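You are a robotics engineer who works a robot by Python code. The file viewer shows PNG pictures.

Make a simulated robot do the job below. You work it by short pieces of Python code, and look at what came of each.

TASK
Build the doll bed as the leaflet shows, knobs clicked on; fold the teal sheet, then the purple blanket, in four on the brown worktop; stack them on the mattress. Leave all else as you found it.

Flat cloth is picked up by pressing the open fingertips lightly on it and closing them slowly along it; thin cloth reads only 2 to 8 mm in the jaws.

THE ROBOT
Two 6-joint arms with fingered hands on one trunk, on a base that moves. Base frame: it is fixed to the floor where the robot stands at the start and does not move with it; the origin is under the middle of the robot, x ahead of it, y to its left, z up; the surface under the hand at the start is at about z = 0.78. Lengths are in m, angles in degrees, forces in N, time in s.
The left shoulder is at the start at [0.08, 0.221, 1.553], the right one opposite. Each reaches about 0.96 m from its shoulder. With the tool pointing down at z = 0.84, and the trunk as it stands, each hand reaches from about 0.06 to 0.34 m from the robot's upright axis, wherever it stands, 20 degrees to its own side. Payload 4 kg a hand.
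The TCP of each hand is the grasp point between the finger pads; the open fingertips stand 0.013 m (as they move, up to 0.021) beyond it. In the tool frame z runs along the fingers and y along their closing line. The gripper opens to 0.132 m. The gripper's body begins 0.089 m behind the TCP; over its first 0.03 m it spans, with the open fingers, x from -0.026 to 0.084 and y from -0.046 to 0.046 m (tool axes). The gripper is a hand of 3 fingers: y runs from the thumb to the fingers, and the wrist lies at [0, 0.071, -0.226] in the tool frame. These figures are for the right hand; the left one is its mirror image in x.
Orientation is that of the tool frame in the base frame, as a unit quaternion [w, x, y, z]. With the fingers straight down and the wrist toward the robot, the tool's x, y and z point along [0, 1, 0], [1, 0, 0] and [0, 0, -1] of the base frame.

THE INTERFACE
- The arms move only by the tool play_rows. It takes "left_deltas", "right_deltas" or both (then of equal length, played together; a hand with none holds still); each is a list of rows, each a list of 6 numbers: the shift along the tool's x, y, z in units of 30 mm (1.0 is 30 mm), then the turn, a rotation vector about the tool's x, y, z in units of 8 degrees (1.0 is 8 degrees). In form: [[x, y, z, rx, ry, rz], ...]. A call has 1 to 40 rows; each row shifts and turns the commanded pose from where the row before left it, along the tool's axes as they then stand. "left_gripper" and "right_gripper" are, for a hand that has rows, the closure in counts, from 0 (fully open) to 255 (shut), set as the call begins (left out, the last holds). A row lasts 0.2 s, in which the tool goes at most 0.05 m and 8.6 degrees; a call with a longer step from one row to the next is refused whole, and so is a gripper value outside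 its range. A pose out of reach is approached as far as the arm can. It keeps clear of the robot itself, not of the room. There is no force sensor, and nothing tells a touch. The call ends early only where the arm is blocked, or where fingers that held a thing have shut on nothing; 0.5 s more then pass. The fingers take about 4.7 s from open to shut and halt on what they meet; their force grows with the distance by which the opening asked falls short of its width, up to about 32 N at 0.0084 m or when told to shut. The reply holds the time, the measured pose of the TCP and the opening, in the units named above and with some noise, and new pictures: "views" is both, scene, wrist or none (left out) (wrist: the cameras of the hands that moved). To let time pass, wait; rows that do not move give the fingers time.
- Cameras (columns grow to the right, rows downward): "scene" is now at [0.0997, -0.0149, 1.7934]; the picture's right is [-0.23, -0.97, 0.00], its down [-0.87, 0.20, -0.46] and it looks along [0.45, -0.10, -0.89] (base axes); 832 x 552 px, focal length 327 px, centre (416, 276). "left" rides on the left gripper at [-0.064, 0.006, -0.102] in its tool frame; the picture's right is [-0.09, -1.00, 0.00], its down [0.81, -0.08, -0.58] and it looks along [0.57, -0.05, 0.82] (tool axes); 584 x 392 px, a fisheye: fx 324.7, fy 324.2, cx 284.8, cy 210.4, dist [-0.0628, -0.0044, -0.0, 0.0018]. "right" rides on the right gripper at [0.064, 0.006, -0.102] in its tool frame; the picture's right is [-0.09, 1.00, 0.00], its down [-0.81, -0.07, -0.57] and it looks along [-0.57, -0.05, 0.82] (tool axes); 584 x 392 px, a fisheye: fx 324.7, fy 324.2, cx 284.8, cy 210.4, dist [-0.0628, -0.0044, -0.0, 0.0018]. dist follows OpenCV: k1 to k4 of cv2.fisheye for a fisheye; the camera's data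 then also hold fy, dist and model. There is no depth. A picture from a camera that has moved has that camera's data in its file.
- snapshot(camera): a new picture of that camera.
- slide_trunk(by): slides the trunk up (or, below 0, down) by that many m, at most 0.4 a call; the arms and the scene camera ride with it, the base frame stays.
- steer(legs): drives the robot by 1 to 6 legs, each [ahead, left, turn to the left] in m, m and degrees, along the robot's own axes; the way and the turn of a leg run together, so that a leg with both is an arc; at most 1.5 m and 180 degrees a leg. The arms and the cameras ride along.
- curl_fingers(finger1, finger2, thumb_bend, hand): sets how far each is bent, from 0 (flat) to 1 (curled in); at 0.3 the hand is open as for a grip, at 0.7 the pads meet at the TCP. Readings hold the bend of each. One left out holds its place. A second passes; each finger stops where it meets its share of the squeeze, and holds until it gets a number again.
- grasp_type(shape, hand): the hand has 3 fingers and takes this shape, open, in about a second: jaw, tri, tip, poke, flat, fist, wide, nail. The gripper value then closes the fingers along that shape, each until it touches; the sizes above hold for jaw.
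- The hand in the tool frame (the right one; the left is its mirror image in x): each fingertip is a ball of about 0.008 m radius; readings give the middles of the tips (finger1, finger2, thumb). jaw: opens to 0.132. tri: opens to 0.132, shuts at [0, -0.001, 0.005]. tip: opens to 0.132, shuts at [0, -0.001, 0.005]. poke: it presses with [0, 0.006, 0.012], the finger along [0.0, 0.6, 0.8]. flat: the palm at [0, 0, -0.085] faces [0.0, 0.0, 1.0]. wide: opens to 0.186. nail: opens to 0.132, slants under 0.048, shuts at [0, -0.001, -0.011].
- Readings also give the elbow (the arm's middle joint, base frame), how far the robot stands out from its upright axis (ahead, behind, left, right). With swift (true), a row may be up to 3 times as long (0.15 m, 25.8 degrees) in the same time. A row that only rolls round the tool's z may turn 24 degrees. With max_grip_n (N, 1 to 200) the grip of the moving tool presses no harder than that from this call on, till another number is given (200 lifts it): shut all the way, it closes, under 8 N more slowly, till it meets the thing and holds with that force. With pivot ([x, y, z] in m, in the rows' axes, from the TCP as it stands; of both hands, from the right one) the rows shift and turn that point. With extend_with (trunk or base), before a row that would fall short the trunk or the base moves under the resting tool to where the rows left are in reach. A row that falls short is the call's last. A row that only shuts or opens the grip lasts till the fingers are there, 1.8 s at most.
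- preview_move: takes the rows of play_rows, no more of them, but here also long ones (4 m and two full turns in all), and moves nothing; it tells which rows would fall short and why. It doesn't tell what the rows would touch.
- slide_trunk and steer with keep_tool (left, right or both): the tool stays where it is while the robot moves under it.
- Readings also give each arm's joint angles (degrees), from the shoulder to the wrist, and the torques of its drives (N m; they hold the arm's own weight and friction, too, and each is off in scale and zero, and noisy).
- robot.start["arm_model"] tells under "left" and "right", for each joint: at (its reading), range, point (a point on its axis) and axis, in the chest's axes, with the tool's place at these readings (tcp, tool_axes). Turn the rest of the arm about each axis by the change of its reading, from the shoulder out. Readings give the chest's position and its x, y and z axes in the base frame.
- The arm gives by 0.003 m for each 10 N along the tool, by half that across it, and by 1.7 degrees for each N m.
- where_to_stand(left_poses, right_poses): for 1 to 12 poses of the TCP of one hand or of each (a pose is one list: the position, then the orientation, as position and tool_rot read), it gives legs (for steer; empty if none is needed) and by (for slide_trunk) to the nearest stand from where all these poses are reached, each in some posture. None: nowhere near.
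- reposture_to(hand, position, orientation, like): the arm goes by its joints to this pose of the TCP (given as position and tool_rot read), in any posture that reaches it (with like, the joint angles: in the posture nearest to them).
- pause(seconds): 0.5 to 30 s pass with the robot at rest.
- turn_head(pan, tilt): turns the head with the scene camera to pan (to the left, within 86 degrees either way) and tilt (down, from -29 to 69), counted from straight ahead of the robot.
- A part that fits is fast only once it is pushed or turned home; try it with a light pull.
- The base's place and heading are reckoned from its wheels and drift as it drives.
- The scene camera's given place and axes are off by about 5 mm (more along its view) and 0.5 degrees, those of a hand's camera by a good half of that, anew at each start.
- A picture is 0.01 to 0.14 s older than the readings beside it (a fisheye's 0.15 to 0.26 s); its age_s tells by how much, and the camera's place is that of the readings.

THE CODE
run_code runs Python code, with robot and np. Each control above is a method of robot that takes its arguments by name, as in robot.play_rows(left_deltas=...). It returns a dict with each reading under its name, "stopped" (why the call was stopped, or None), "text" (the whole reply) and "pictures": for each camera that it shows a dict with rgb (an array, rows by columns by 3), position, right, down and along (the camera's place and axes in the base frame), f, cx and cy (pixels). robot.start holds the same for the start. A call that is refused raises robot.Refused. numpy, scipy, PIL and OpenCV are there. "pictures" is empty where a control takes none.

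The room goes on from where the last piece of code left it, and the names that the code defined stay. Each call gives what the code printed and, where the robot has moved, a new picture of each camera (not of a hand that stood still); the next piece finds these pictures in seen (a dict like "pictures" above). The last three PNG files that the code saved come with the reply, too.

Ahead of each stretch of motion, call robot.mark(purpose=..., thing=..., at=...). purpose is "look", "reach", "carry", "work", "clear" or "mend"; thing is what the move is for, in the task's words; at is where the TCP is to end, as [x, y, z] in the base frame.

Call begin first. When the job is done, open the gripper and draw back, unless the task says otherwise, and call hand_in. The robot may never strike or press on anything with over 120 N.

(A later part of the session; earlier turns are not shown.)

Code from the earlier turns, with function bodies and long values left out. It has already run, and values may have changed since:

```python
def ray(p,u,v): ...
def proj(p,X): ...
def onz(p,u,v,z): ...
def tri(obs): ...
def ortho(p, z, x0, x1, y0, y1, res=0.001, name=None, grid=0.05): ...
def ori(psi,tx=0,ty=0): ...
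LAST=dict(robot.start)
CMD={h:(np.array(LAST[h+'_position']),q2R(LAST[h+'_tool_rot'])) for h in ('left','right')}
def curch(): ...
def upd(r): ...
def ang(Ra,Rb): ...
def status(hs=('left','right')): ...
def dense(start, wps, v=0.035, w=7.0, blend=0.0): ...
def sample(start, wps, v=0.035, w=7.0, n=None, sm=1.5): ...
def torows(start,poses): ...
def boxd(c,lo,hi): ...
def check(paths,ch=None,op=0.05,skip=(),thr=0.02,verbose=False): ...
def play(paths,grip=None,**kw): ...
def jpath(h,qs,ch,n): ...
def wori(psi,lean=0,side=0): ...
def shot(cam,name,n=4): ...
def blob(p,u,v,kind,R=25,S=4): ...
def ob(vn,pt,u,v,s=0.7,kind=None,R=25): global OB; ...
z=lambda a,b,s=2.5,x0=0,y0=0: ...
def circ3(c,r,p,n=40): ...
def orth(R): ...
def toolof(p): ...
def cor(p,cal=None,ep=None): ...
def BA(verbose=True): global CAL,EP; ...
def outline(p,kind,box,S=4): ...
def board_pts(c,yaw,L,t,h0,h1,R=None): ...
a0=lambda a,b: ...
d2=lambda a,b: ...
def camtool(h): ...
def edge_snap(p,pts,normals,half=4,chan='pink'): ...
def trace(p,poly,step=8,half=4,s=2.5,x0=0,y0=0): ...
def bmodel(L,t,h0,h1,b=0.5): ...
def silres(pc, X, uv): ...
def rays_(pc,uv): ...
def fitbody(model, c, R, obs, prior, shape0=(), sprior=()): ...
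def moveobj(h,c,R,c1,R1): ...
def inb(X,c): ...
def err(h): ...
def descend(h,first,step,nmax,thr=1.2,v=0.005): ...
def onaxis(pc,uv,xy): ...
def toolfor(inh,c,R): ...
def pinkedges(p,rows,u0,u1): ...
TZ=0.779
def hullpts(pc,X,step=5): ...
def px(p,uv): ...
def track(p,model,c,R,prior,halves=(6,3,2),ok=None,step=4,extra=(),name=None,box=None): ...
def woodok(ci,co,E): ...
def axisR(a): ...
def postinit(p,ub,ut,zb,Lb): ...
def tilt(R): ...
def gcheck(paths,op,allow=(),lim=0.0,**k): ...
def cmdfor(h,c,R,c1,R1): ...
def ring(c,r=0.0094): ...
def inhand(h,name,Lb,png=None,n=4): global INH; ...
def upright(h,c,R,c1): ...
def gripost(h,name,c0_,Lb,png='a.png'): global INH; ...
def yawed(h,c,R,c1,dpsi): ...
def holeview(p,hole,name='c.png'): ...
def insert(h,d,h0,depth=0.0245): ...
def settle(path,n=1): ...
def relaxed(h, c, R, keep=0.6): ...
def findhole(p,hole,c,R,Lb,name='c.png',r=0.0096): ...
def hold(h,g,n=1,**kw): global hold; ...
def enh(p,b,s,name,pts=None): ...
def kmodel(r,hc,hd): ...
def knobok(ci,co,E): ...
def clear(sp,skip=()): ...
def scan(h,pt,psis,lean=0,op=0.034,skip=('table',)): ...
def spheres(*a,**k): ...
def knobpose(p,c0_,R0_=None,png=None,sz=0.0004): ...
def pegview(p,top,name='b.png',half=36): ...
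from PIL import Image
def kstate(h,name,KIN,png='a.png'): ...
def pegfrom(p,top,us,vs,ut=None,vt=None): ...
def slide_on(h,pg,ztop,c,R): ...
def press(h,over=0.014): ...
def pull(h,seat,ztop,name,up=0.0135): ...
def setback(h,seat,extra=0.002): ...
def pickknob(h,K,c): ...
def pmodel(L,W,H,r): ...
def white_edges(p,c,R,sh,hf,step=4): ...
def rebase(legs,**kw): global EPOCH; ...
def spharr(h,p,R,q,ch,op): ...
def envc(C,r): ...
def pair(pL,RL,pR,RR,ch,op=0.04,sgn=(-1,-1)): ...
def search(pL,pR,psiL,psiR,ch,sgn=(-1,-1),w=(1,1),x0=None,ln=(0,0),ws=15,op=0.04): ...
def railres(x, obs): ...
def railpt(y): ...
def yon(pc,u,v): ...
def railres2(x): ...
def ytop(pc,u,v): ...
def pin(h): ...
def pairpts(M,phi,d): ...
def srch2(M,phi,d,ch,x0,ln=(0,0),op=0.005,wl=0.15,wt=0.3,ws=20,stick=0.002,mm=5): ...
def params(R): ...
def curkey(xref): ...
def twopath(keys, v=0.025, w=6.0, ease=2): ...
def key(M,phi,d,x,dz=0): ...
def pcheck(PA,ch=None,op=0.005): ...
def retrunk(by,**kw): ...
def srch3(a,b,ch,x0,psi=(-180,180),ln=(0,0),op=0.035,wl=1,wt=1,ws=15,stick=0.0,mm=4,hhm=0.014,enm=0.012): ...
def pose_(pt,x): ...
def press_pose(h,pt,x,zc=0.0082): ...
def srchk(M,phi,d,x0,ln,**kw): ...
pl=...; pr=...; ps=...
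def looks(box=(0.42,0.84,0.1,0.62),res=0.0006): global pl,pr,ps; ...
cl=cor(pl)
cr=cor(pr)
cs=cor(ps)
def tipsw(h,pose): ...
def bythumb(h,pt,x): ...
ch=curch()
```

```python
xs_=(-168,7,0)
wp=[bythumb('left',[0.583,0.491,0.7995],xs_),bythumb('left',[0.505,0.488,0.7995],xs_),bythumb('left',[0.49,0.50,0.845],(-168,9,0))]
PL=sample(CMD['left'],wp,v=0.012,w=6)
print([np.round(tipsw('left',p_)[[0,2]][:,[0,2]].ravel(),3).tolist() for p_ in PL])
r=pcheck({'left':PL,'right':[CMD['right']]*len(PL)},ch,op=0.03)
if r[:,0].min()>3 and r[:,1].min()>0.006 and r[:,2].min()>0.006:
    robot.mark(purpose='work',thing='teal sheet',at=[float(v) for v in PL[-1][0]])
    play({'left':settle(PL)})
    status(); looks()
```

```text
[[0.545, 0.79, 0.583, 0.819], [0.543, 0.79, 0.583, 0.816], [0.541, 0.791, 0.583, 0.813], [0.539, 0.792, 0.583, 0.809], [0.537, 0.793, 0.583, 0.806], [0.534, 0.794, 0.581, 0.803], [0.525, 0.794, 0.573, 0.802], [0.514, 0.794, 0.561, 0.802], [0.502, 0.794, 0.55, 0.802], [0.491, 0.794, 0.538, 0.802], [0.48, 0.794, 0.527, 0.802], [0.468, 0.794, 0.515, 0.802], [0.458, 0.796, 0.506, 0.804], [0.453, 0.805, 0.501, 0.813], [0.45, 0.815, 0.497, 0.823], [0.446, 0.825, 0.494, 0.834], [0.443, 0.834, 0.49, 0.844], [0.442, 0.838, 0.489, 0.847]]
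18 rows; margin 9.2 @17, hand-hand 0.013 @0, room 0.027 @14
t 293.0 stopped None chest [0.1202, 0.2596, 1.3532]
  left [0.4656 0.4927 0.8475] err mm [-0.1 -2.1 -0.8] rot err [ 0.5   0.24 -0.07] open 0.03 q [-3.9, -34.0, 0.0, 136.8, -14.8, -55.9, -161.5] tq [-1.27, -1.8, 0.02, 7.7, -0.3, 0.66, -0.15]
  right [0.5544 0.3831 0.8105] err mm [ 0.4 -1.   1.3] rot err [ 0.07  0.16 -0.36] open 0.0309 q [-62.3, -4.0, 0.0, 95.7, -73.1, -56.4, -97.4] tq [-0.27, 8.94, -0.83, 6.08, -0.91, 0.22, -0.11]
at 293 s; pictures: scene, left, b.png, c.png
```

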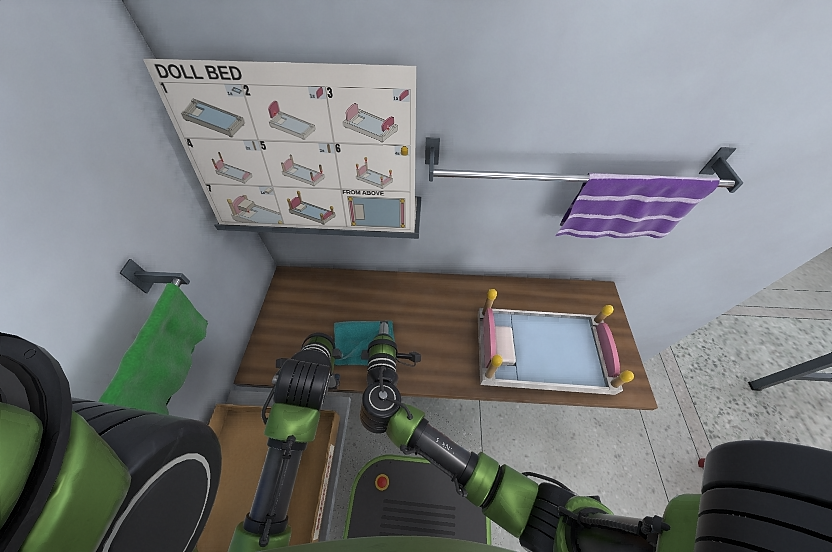

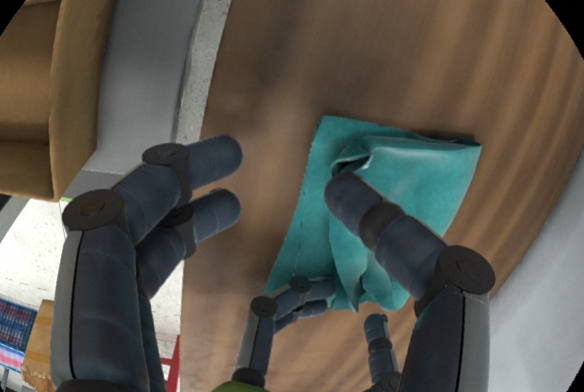

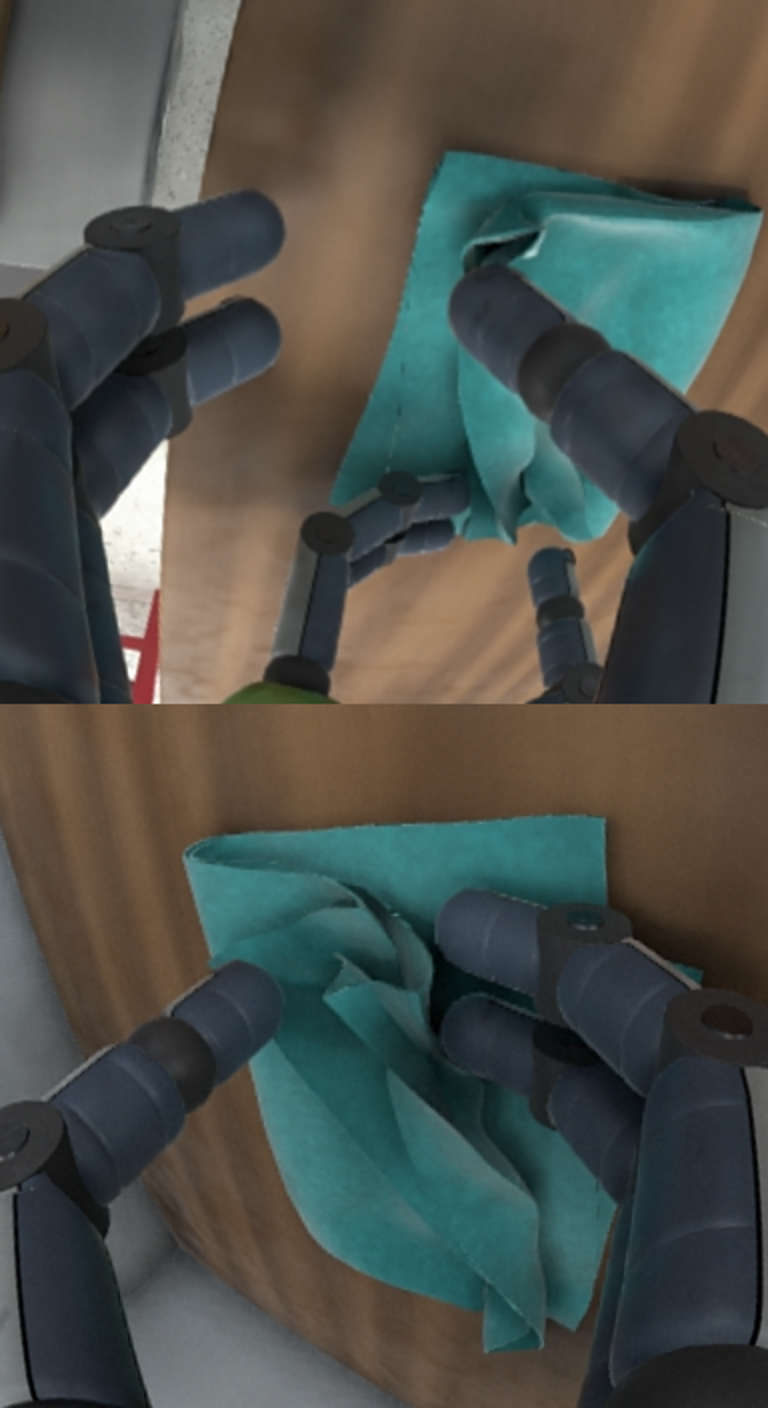

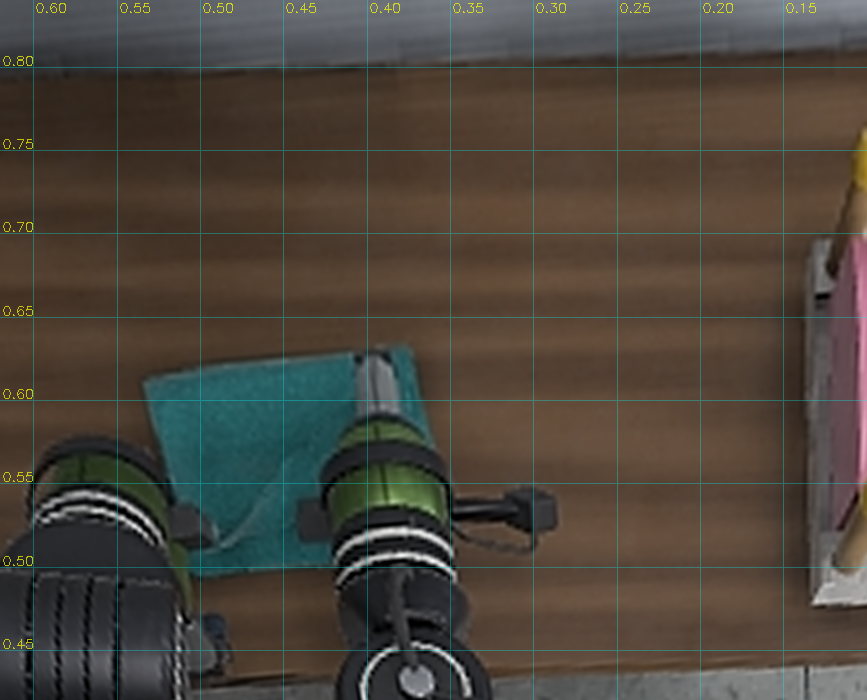

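```python
cl=cor(pl); cr=cor(pr); cs=cor(ps)
enh(pl,(260,100,490,330),4.2,'a.png'); enh(pr,(180,90,400,380),3.8,'b.png'); enh(ps,(320,305,420,380),9,'c.png')
```

```text
at 293 s; pictures: a.png, b.png, c.png
```

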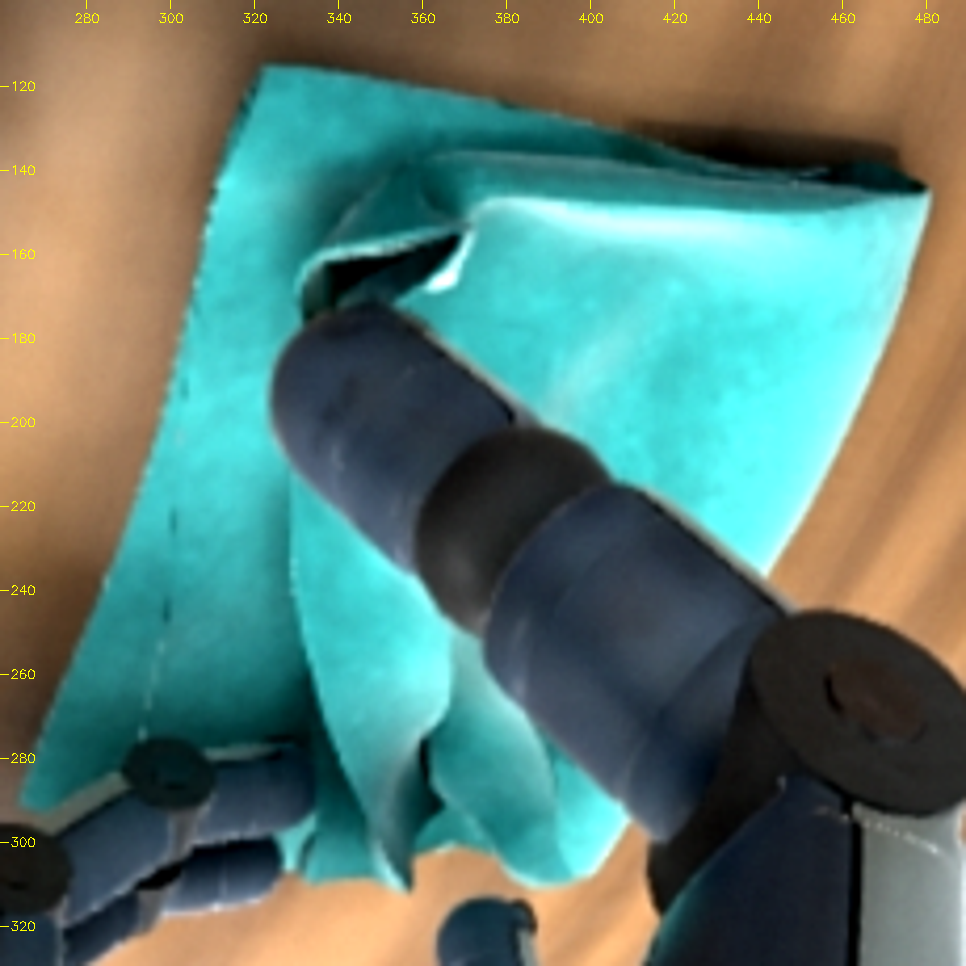

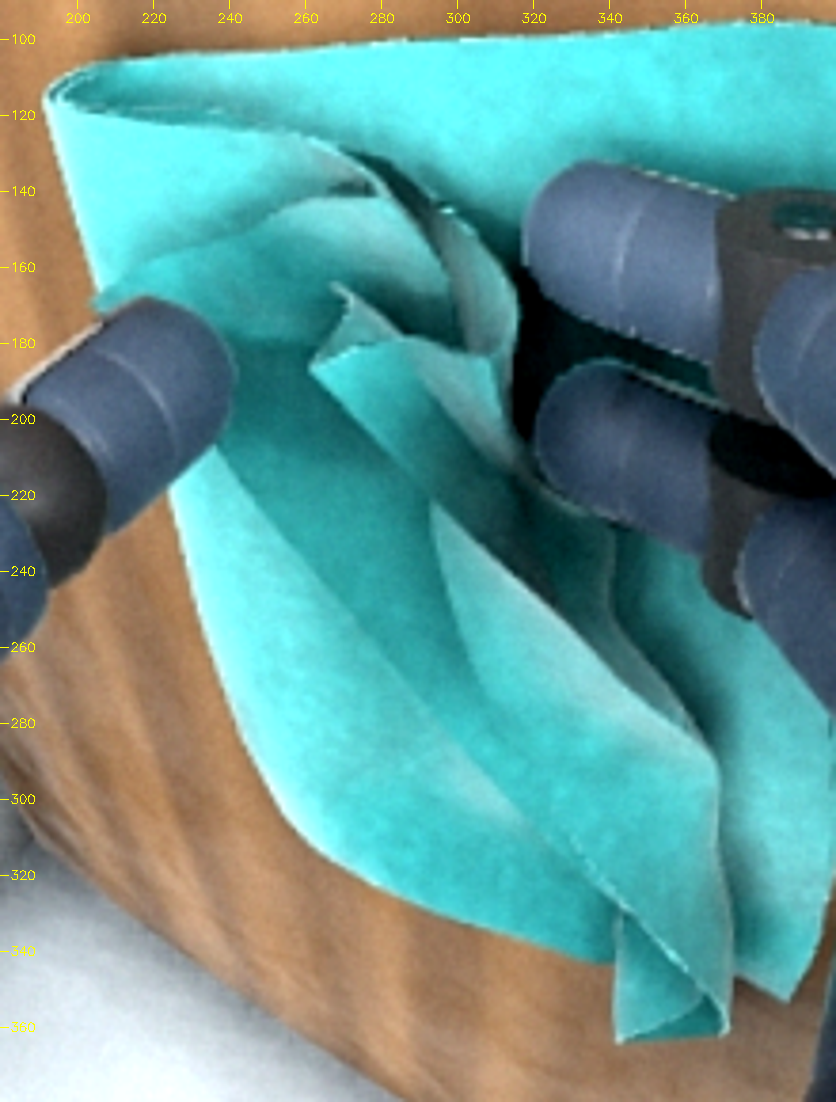

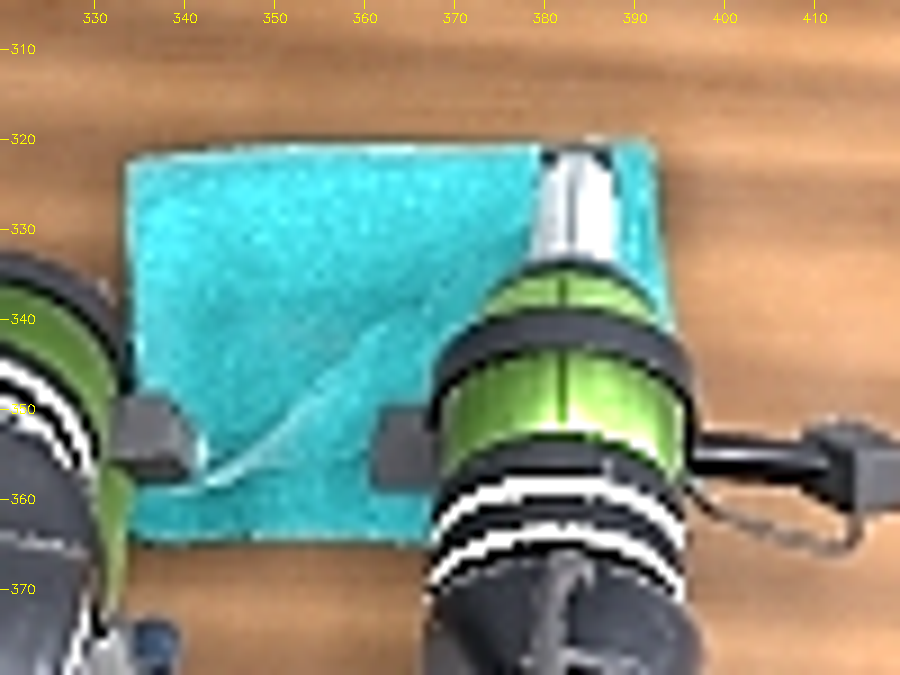

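```python
def polyd(q,poly):
    poly=np.array(poly,float); best=1e9
    for a,b in zip(poly[:-1],poly[1:]):
        t=np.clip((q-a)@(b-a)/((b-a)@(b-a)),0,1); best=min(best,np.linalg.norm(q-a-t*(b-a)))
    return best
sp=[(381,328),(378,330),(368,335.5),(358,343),(350,353),(345,357.5),(340,359.5)]
for uv in [(205,170),(237,207),(255,235),(270,255),(305,295),(345,328),(370,360)]:
    zs=np.arange(0.782,0.84,0.001); d=[polyd(proj(cs,onz(cr,*uv,z)),sp) for z in zs]; z=zs[np.argmin(d)]; print(uv,np.round(onz(cr,*uv,z),3),round(min(d),1))
for nm,a,b in [('Bc',(395,310),(205,170)),('Bc2',(392,285),(205,170)),('Tc',(357,311),(262,187)),('Lc',(363,167),(342,363)),('Lc2',(332,168),(370,360))]:
    X,e=tri([(cl,*a),(cr,*b)]); print(nm,np.round(X,4),e)
for ln in (-5,0,5):
  for psi in (170,180,190,200):
    o=[]
    for pt in ([0.60,0.435,0.80],[0.50,0.37,0.80]):
        p_=bythumb('right',pt,(psi,ln,0)); p_=(p_[0]-[0.015,0,0],p_[1]); o.append(np.round(pair(*CMD['left'],*p_,ch,op=0.06),3))
    print(ln,psi,o)
```

```text
(205, 170) [0.6  0.39 0.81] 3.6
(237, 207) [0.584 0.406 0.808] 0.2
(255, 235) [0.574 0.42  0.808] 0.1
(270, 255) [0.566 0.429 0.808] 0.1
(305, 295) [0.546 0.449 0.807] 0.0
(345, 328) [0.52  0.463 0.806] 0.2
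(370, 360) [0.5   0.485 0.806] 0.1
Bc [0.5996 0.3891 0.8112] [array([-0.8, -0.7]), array([-2. ,  0.4])]
Bc2 [0.6047 0.3977 0.7978] [array([6.1, 5.4]), array([13.6, -1.8])]
Tc [0.5654 0.3856 0.8097] [array([-0.4, -0.2]), array([-0.9,  0.1])]
Lc [0.5139 0.4983 0.8108] [array([0.9, 0.3]), array([ 0.8, -0. ])]
Lc2 [0.5003 0.4908 0.8037] [array([-1. , -0.3]), array([-0.9, -0. ])]
-5 170 [array([9.159, 0.004, 0.023]), array([ 9.159, -0.008,  0.023])]
-5 180 [array([9.159, 0.01 , 0.023]), array([9.159, 0.002, 0.023])]
-5 190 [array([9.159, 0.019, 0.023]), array([9.159, 0.014, 0.023])]
-5 200 [array([9.159, 0.029, 0.023]), array([9.159, 0.027, 0.023])]
0 170 [array([ 9.159, -0.012,  0.023]), array([ 9.159, -0.017,  0.023])]
0 180 [array([ 9.159, -0.006,  0.023]), array([ 9.159, -0.003,  0.023])]
0 190 [array([9.159, 0.006, 0.023]), array([9.159, 0.013, 0.023])]
0 200 [array([9.159, 0.02 , 0.023]), array([9.159, 0.029, 0.023])]
5 170 [array([ 9.159, -0.033,  0.023]), array([ 9.159, -0.021,  0.023])]
5 180 [array([ 9.159, -0.022,  0.023]), array([ 9.159, -0.003,  0.023])]
5 190 [array([ 9.159, -0.006,  0.023]), array([9.159, 0.016, 0.023])]
5 200 [array([9.159, 0.012, 0.023]), array([9.159, 0.035, 0.023])]
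at 293 s; pictures: none, as the robot has not moved
```

```python
def tipsop(op):  # tool-frame tips for an opening (approx.)
    zz=np.interp(op,[0,0.03,0.06,0.09,0.132],[0.005,0.0095,0.0125,0.011,0.005]); return np.array([[0.012,op/2+0.008,zz],[-0.012,op/2+0.008,zz],[0,-op/2-0.009,zz-0.001]])
print(LAST['right_fingertips'],LAST['left_fingertips'])
```

```text
[[0.0112, 0.0226, 0.0048], [-0.0116, 0.0229, 0.0047], [-0.0001, -0.0234, 0.0038]] [[-0.0116, 0.023, 0.0067], [0.0122, 0.0224, 0.0061], [-0.0002, -0.0235, 0.0045]]
at 293 s; pictures: none, as the robot has not moved
```

```python
def tipsop(op): return np.array([[0.012,op/2+0.008,0.005],[-0.012,op/2+0.008,0.005],[0,-op/2-0.0085,0.004]])
def bth(h,pt,x,op):
    R_=ori(*x); return (np.array(pt)-R_@tipsop(op)[2]-np.array(err(h)[0])/1000,R_)
xr_=(205,-3,0); OPS=0.075
w0=(CMD['right'][0]+[-0.008,0,0.022],ori(188,24,-3))
wp=[w0,bth('right',[0.60,0.44,0.83],xr_,OPS),bth('right',[0.597,0.446,0.7985],xr_,OPS)]
P1=sample(CMD['right'],wp,v=0.016,w=7)
print([np.round((p_[0]+tipsop(min(OPS,0.03+0.0056*(i+1)))@p_[1].T)[[1,2]].ravel(),3).tolist() for i,p_ in enumerate(P1)])
P2=sample(P1[-1],[bth('right',[0.553,0.408,0.7985],xr_,OPS),bth('right',[0.505,0.372,0.7985],xr_,OPS),bth('right',[0.50,0.35,0.85],(205,3,0),OPS)],v=0.012,w=6)
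PR=P1+P2
r=pcheck({'right':PR,'left':[CMD['left']]*len(PR)},ch,op=OPS)
print(np.round(r[:,1],3))
```

```text
[[0.533, 0.395, 0.795, 0.576, 0.387, 0.825], [0.524, 0.394, 0.806, 0.576, 0.388, 0.834], [0.518, 0.395, 0.815, 0.578, 0.393, 0.839], [0.516, 0.4, 0.819, 0.583, 0.403, 0.838], [0.514, 0.405, 0.822, 0.588, 0.415, 0.836], [0.513, 0.409, 0.827, 0.592, 0.426, 0.834], [0.512, 0.414, 0.83, 0.595, 0.437, 0.829], [0.51, 0.416, 0.821, 0.597, 0.444, 0.818], [0.508, 0.419, 0.807, 0.596, 0.447, 0.804], [0.508, 0.42, 0.802, 0.596, 0.448, 0.798]]
26 rows; margin 9.2 @0, hand-hand 0.019 @3, room 0.019 @0
[0.046 0.031 0.022 0.019 0.022 0.031 0.037 0.034 0.027 0.025 0.025 0.025 0.026 0.029 0.033 0.033 0.033 0.034 0.036 0.038 0.042 0.046 0.051 0.057 0.063 0.065]
at 293 s; pictures: none, as the robot has not moved
```

```python
robot.mark(purpose='work',thing='teal sheet',at=[float(v) for v in P2[-1][0]])
play({'right':settle(P1)},grip={'right':int(255*(1-OPS/0.132))})
status(['right']); print(np.round(tipsw('right',camtool('right')),4)); looks()
```

```text
t 295.6 stopped None chest [0.1209, 0.2601, 1.3532]
  right [0.5555 0.4282 0.8057] err mm [ 1.4 -0.1  1.2] rot err [ 0.47  0.09 -0.26] open 0.0741 q [-50.2, 14.4, 0.0, 87.9, -15.9, -68.5, -152.9] tq [0.55, 14.32, -0.82, 6.12, -0.33, 0.64, 0.03]
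[[0.5209 0.3976 0.8026]
 [0.5108 0.4193 0.8018]
 [0.5986 0.4475 0.7982]]
at 296 s; pictures: scene, right, b.png, c.png
```

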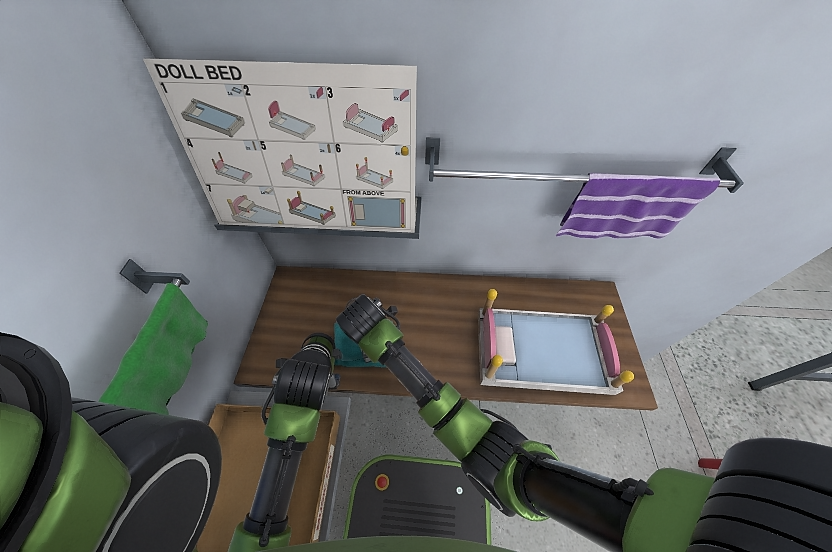

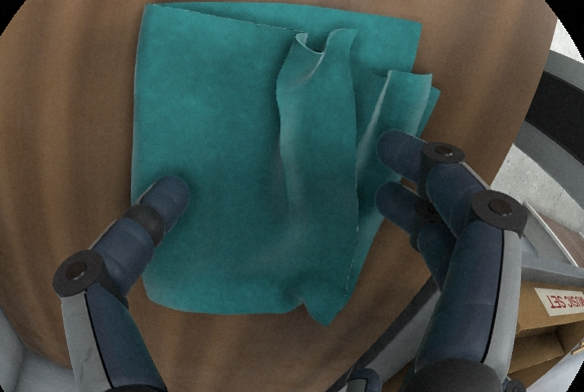

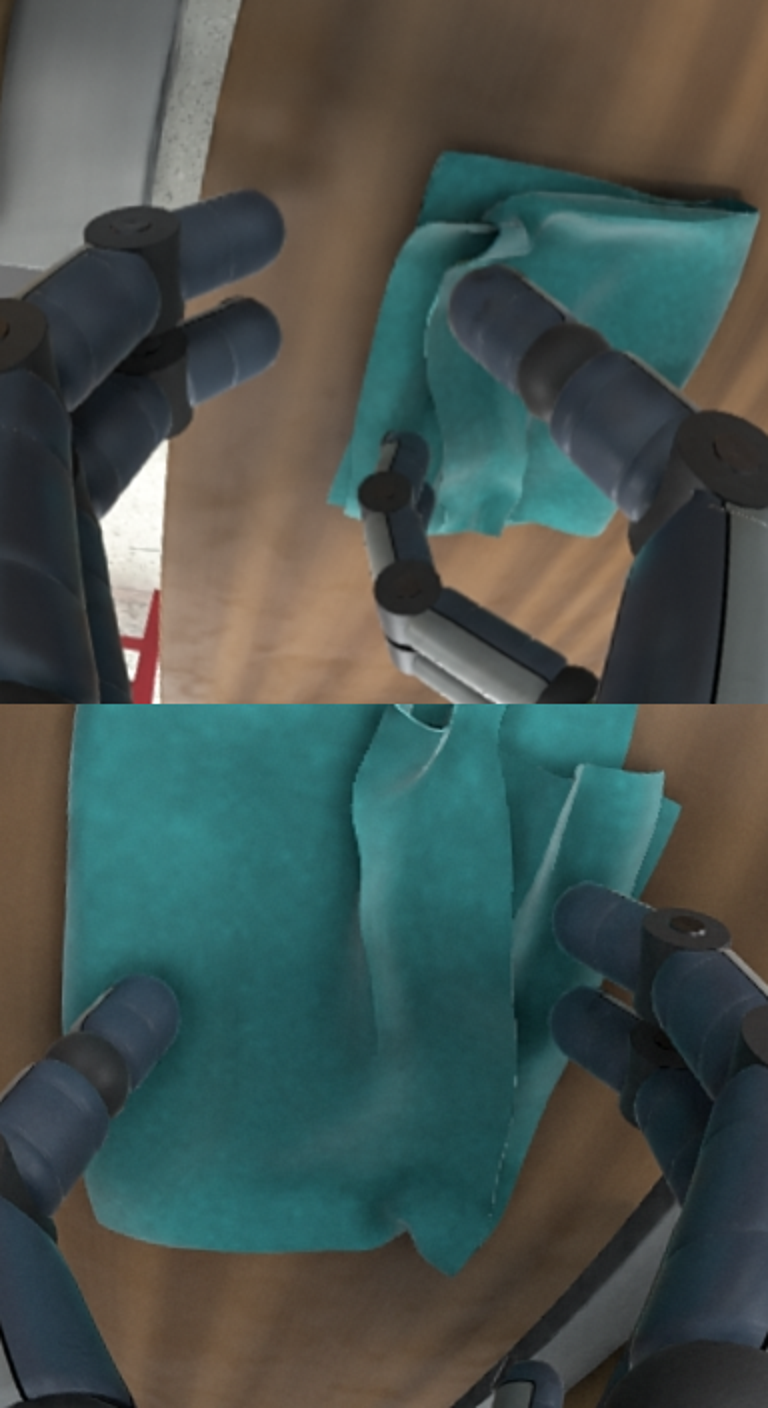

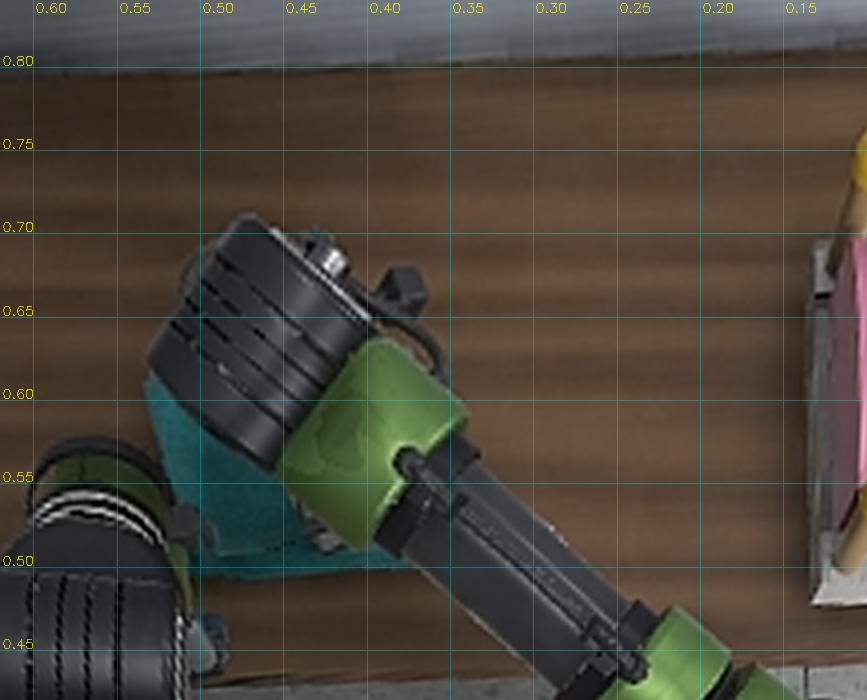

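```python
cl=cor(pl); cr=cor(pr); cs=cor(ps)
enh(pl,(250,100,490,330),4.0,'a.png'); enh(pr,(120,0,460,340),3.0,'b.png'); ortho(cr,TZ+0.006,0.46,0.66,0.32,0.56,res=0.00025,name='c.png',grid=0.02)
```

```text
at 296 s; pictures: a.png, b.png, c.png
```

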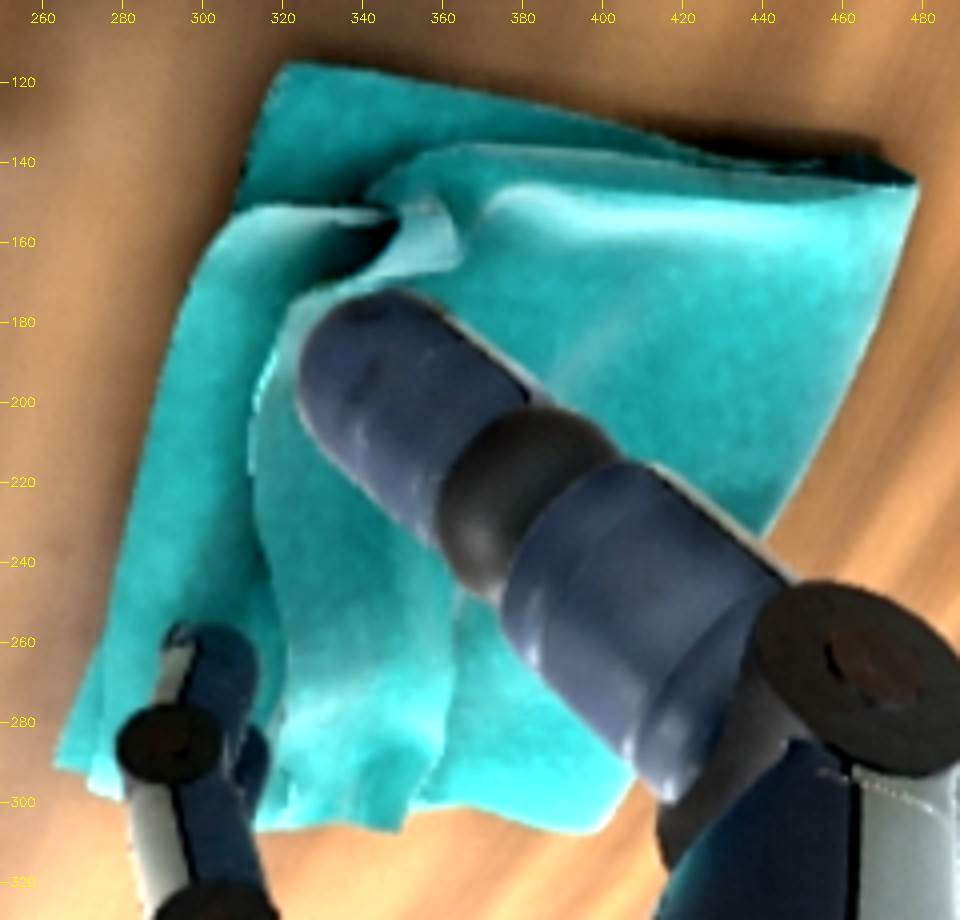

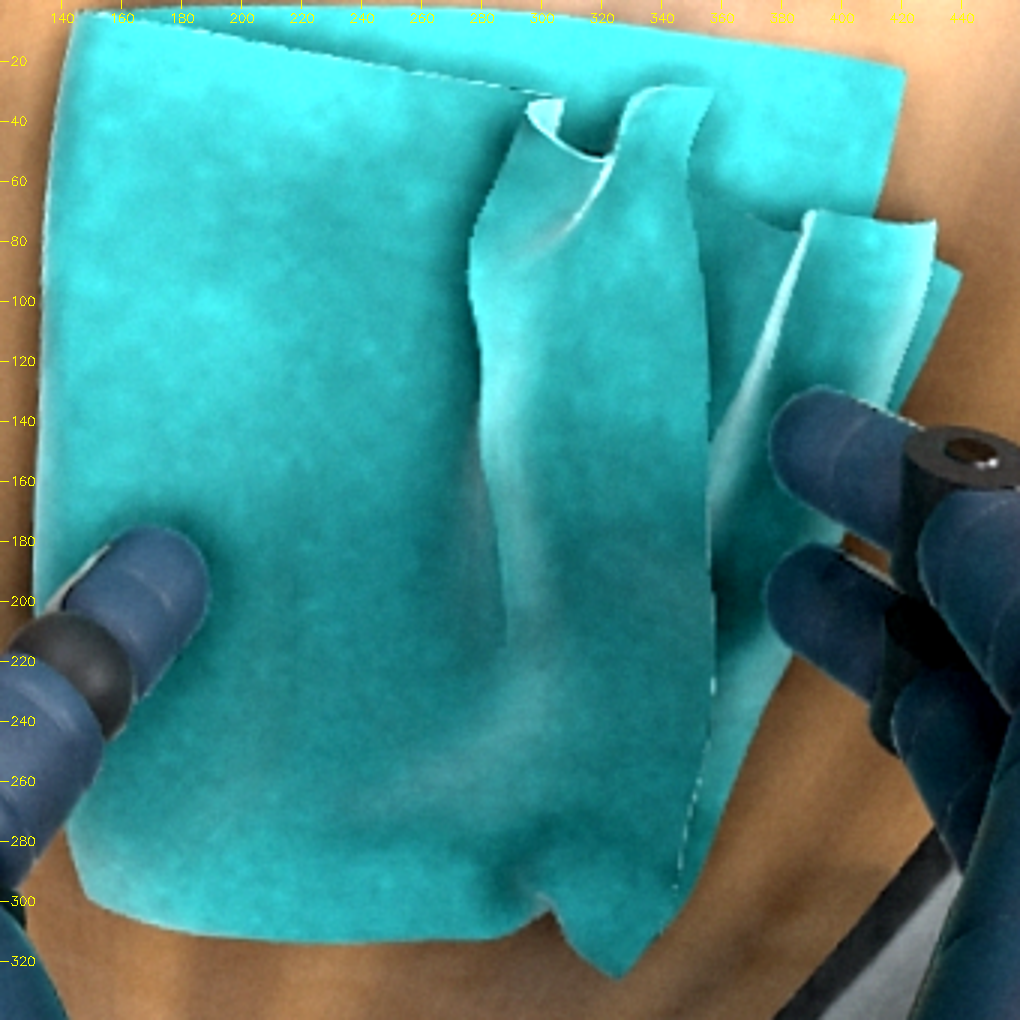

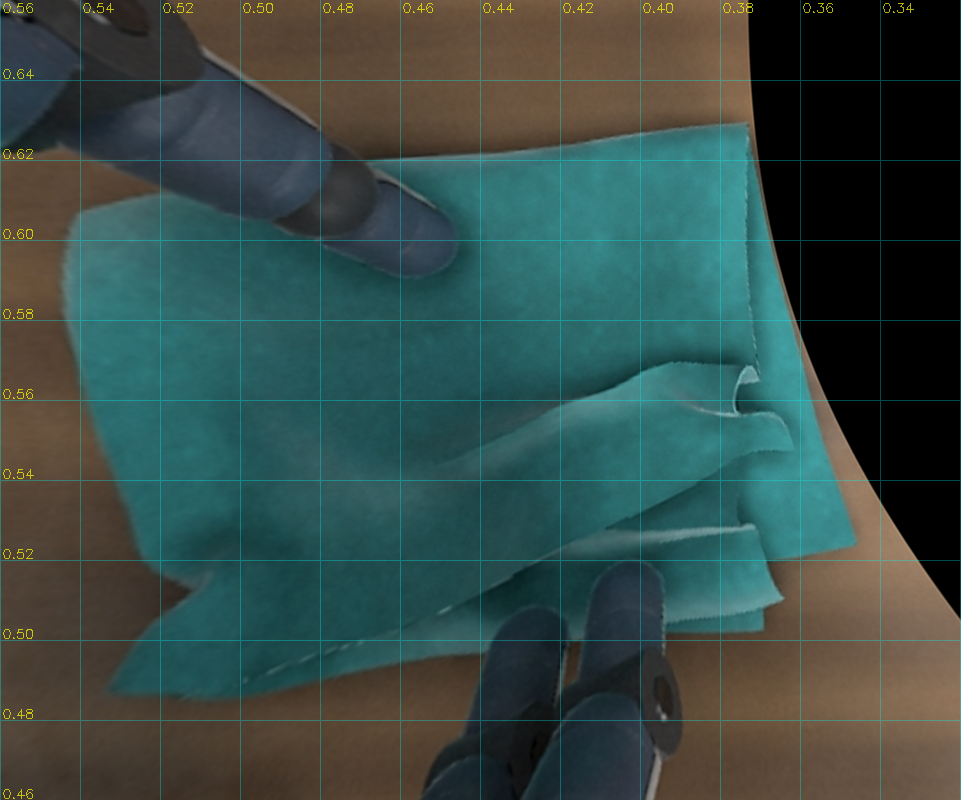

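```python
for nm,a,b in [('pleat',(349,307),(296,35)),('Bc',(313,307),(357,29)),('Tc',(272,297),(431,73)),('Lc',(358,150),(325,325))]:
    X,e=tri([(cl,*a),(cr,*b)]); print(nm,np.round(X,4),e)
def bt2(pt,x): return bythumb('right',pt,x)
P2=sample(CMD['right'],[bt2([0.588,0.408,0.7975],(200,-3,0)),bt2([0.555,0.394,0.7950],(198,-3,0)),bt2([0.492,0.384,0.7945],(198,-3,0)),bt2([0.485,0.37,0.85],(198,2,0))],v=0.012,w=6)
r=pcheck({'right':P2,'left':[CMD['left']]*len(P2)},ch,op=OPS)
if r[:,0].min()>3 and r[:,1].min()>0.006 and r[:,2].min()>0.006:
    play({'right':settle(P2)}); status(['right']); looks()
    cl=cor(pl); cr=cor(pr); cs=cor(ps)
    enh(pl,(250,100,490,330),4.0,'a.png')
```

```text
pleat [0.5699 0.3726 0.7946] [array([-0.5,  0.2]), array([-1.3,  0.4])]
Bc [0.5464 0.3603 0.7842] [array([ 1.5, -1. ]), array([ 3.6, -0.9])]
Tc [0.5085 0.3642 0.7808] [array([-0.3,  0.2]), array([-0.6,  0.1])]
Lc [0.5066 0.5044 0.8075] [array([-4.7,  1.2]), array([-3.9,  1.8])]
18 rows; margin 9.2 @0, hand-hand 0.016 @12, room 0.019 @0
t 299.5 stopped None chest [0.1202, 0.2596, 1.3532]
  right [0.4388 0.3553 0.8531] err mm [ 0.8 -0.4  0.8] rot err [-0.02  0.19 -0.18] open 0.0741 q [-60.6, -4.8, 0.0, 118.0, -27.2, -81.0, -140.8] tq [-0.14, 8.19, -0.49, 6.21, -0.34, 0.52, -0.09]
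at 299 s; pictures: scene, right, b.png, c.png, a.png
```

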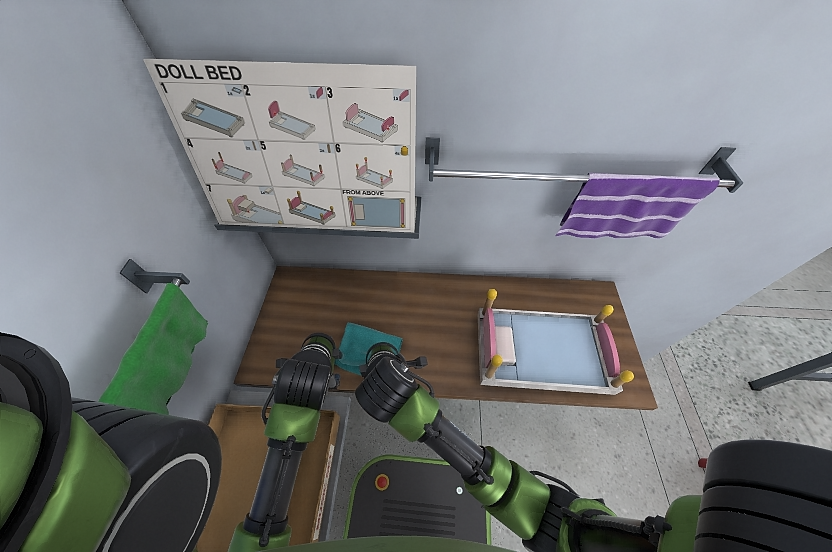

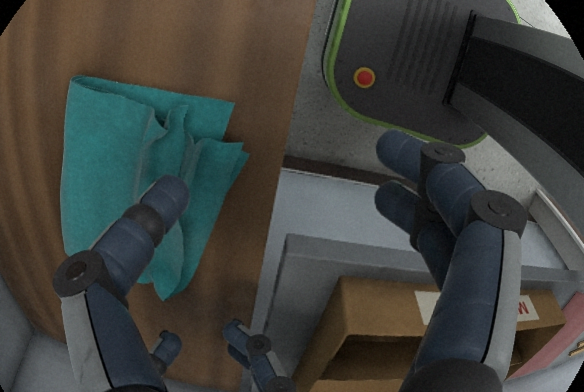

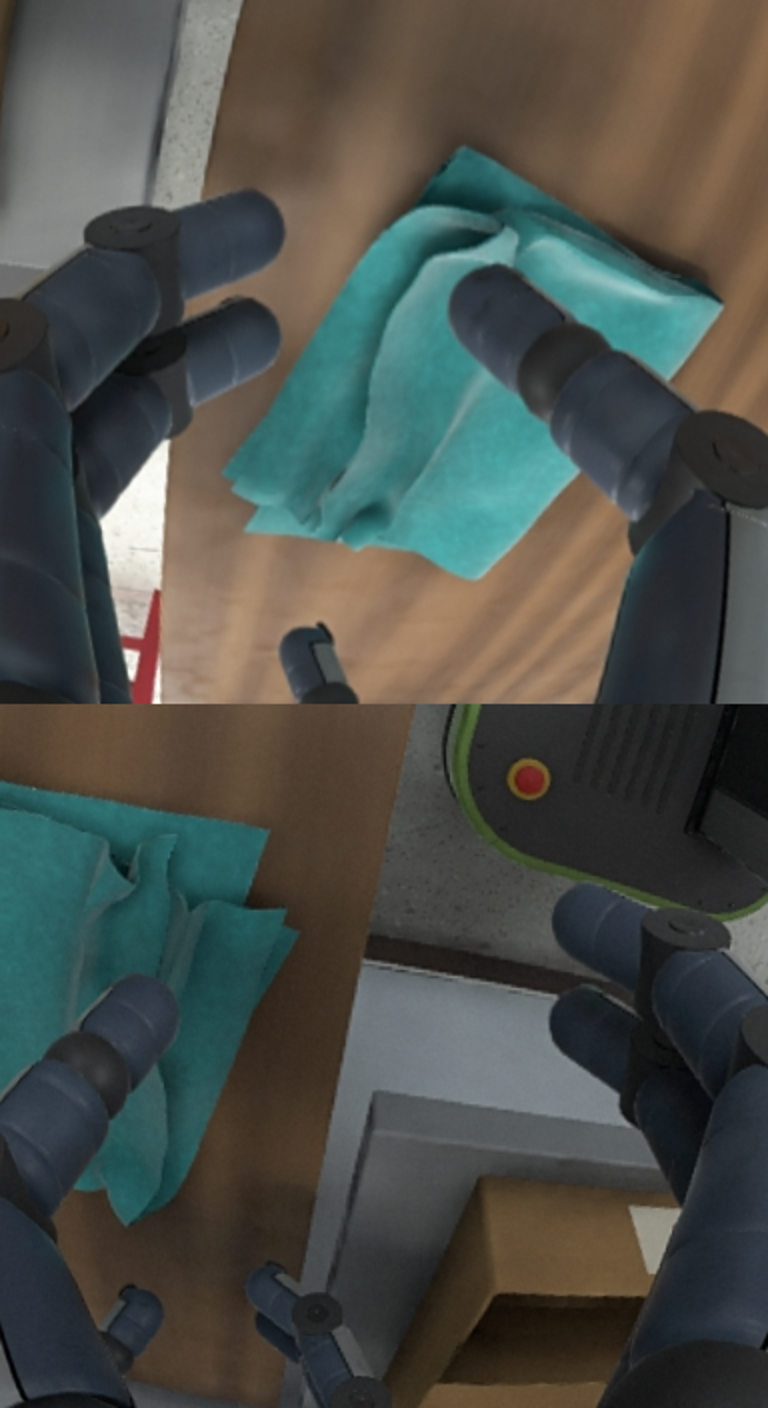

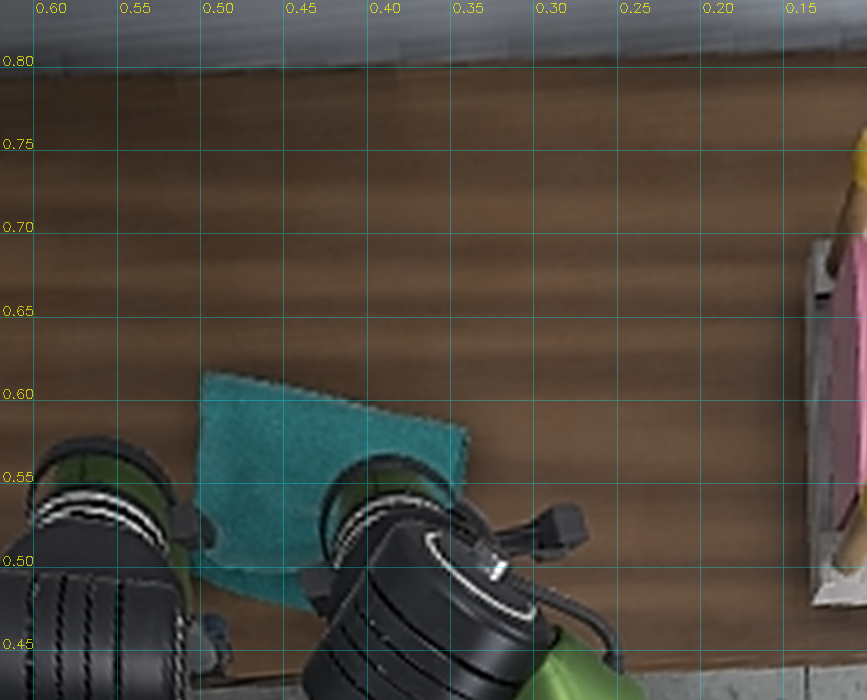

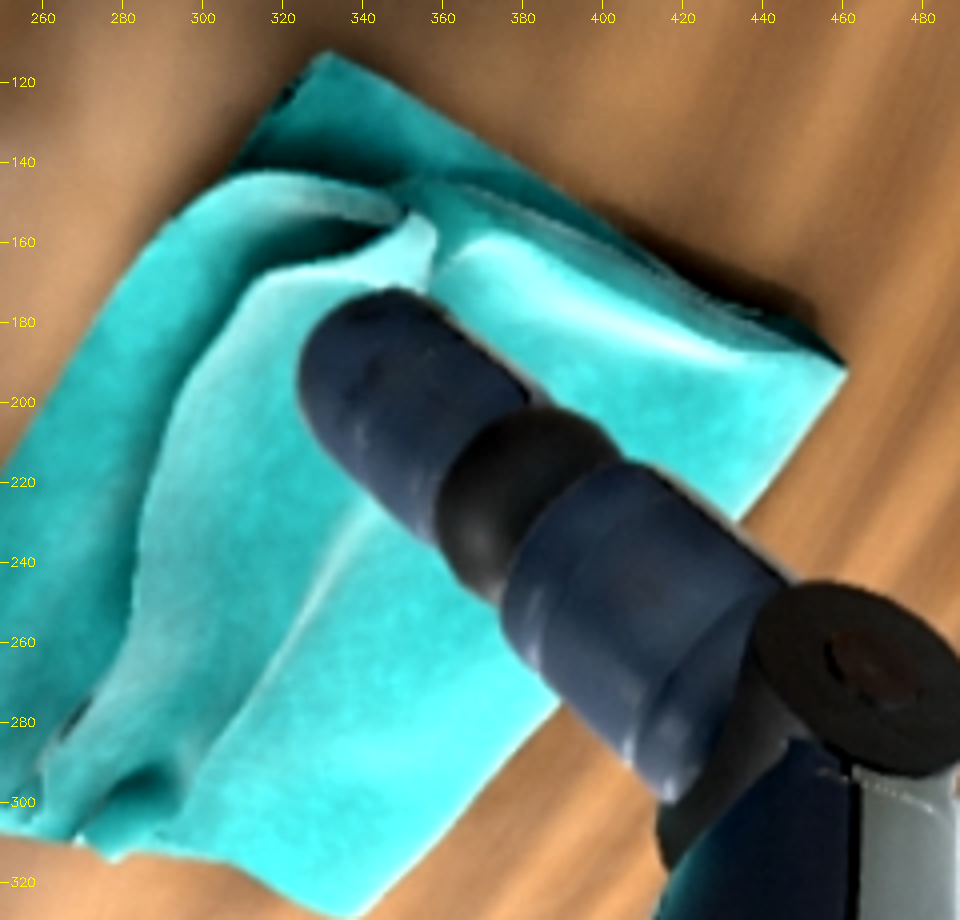

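```python
enh(pr,(50,60,270,320),4.2,'a.png'); enh(pl,(200,100,480,340),3.6,'b.png')
i1=ortho(cr,TZ+0.006,0.43,0.64,0.30,0.54,res=0.0004,grid=0.02); i2=ortho(cl,TZ+0.006,0.43,0.64,0.30,0.54,res=0.0004,grid=0.02)
Image.fromarray(np.clip(np.vstack([i1,i2]).astype(float)*1.4,0,255).astype(np.uint8)).save('c.png')
```

```text
at 299 s; pictures: a.png, b.png, c.png
```

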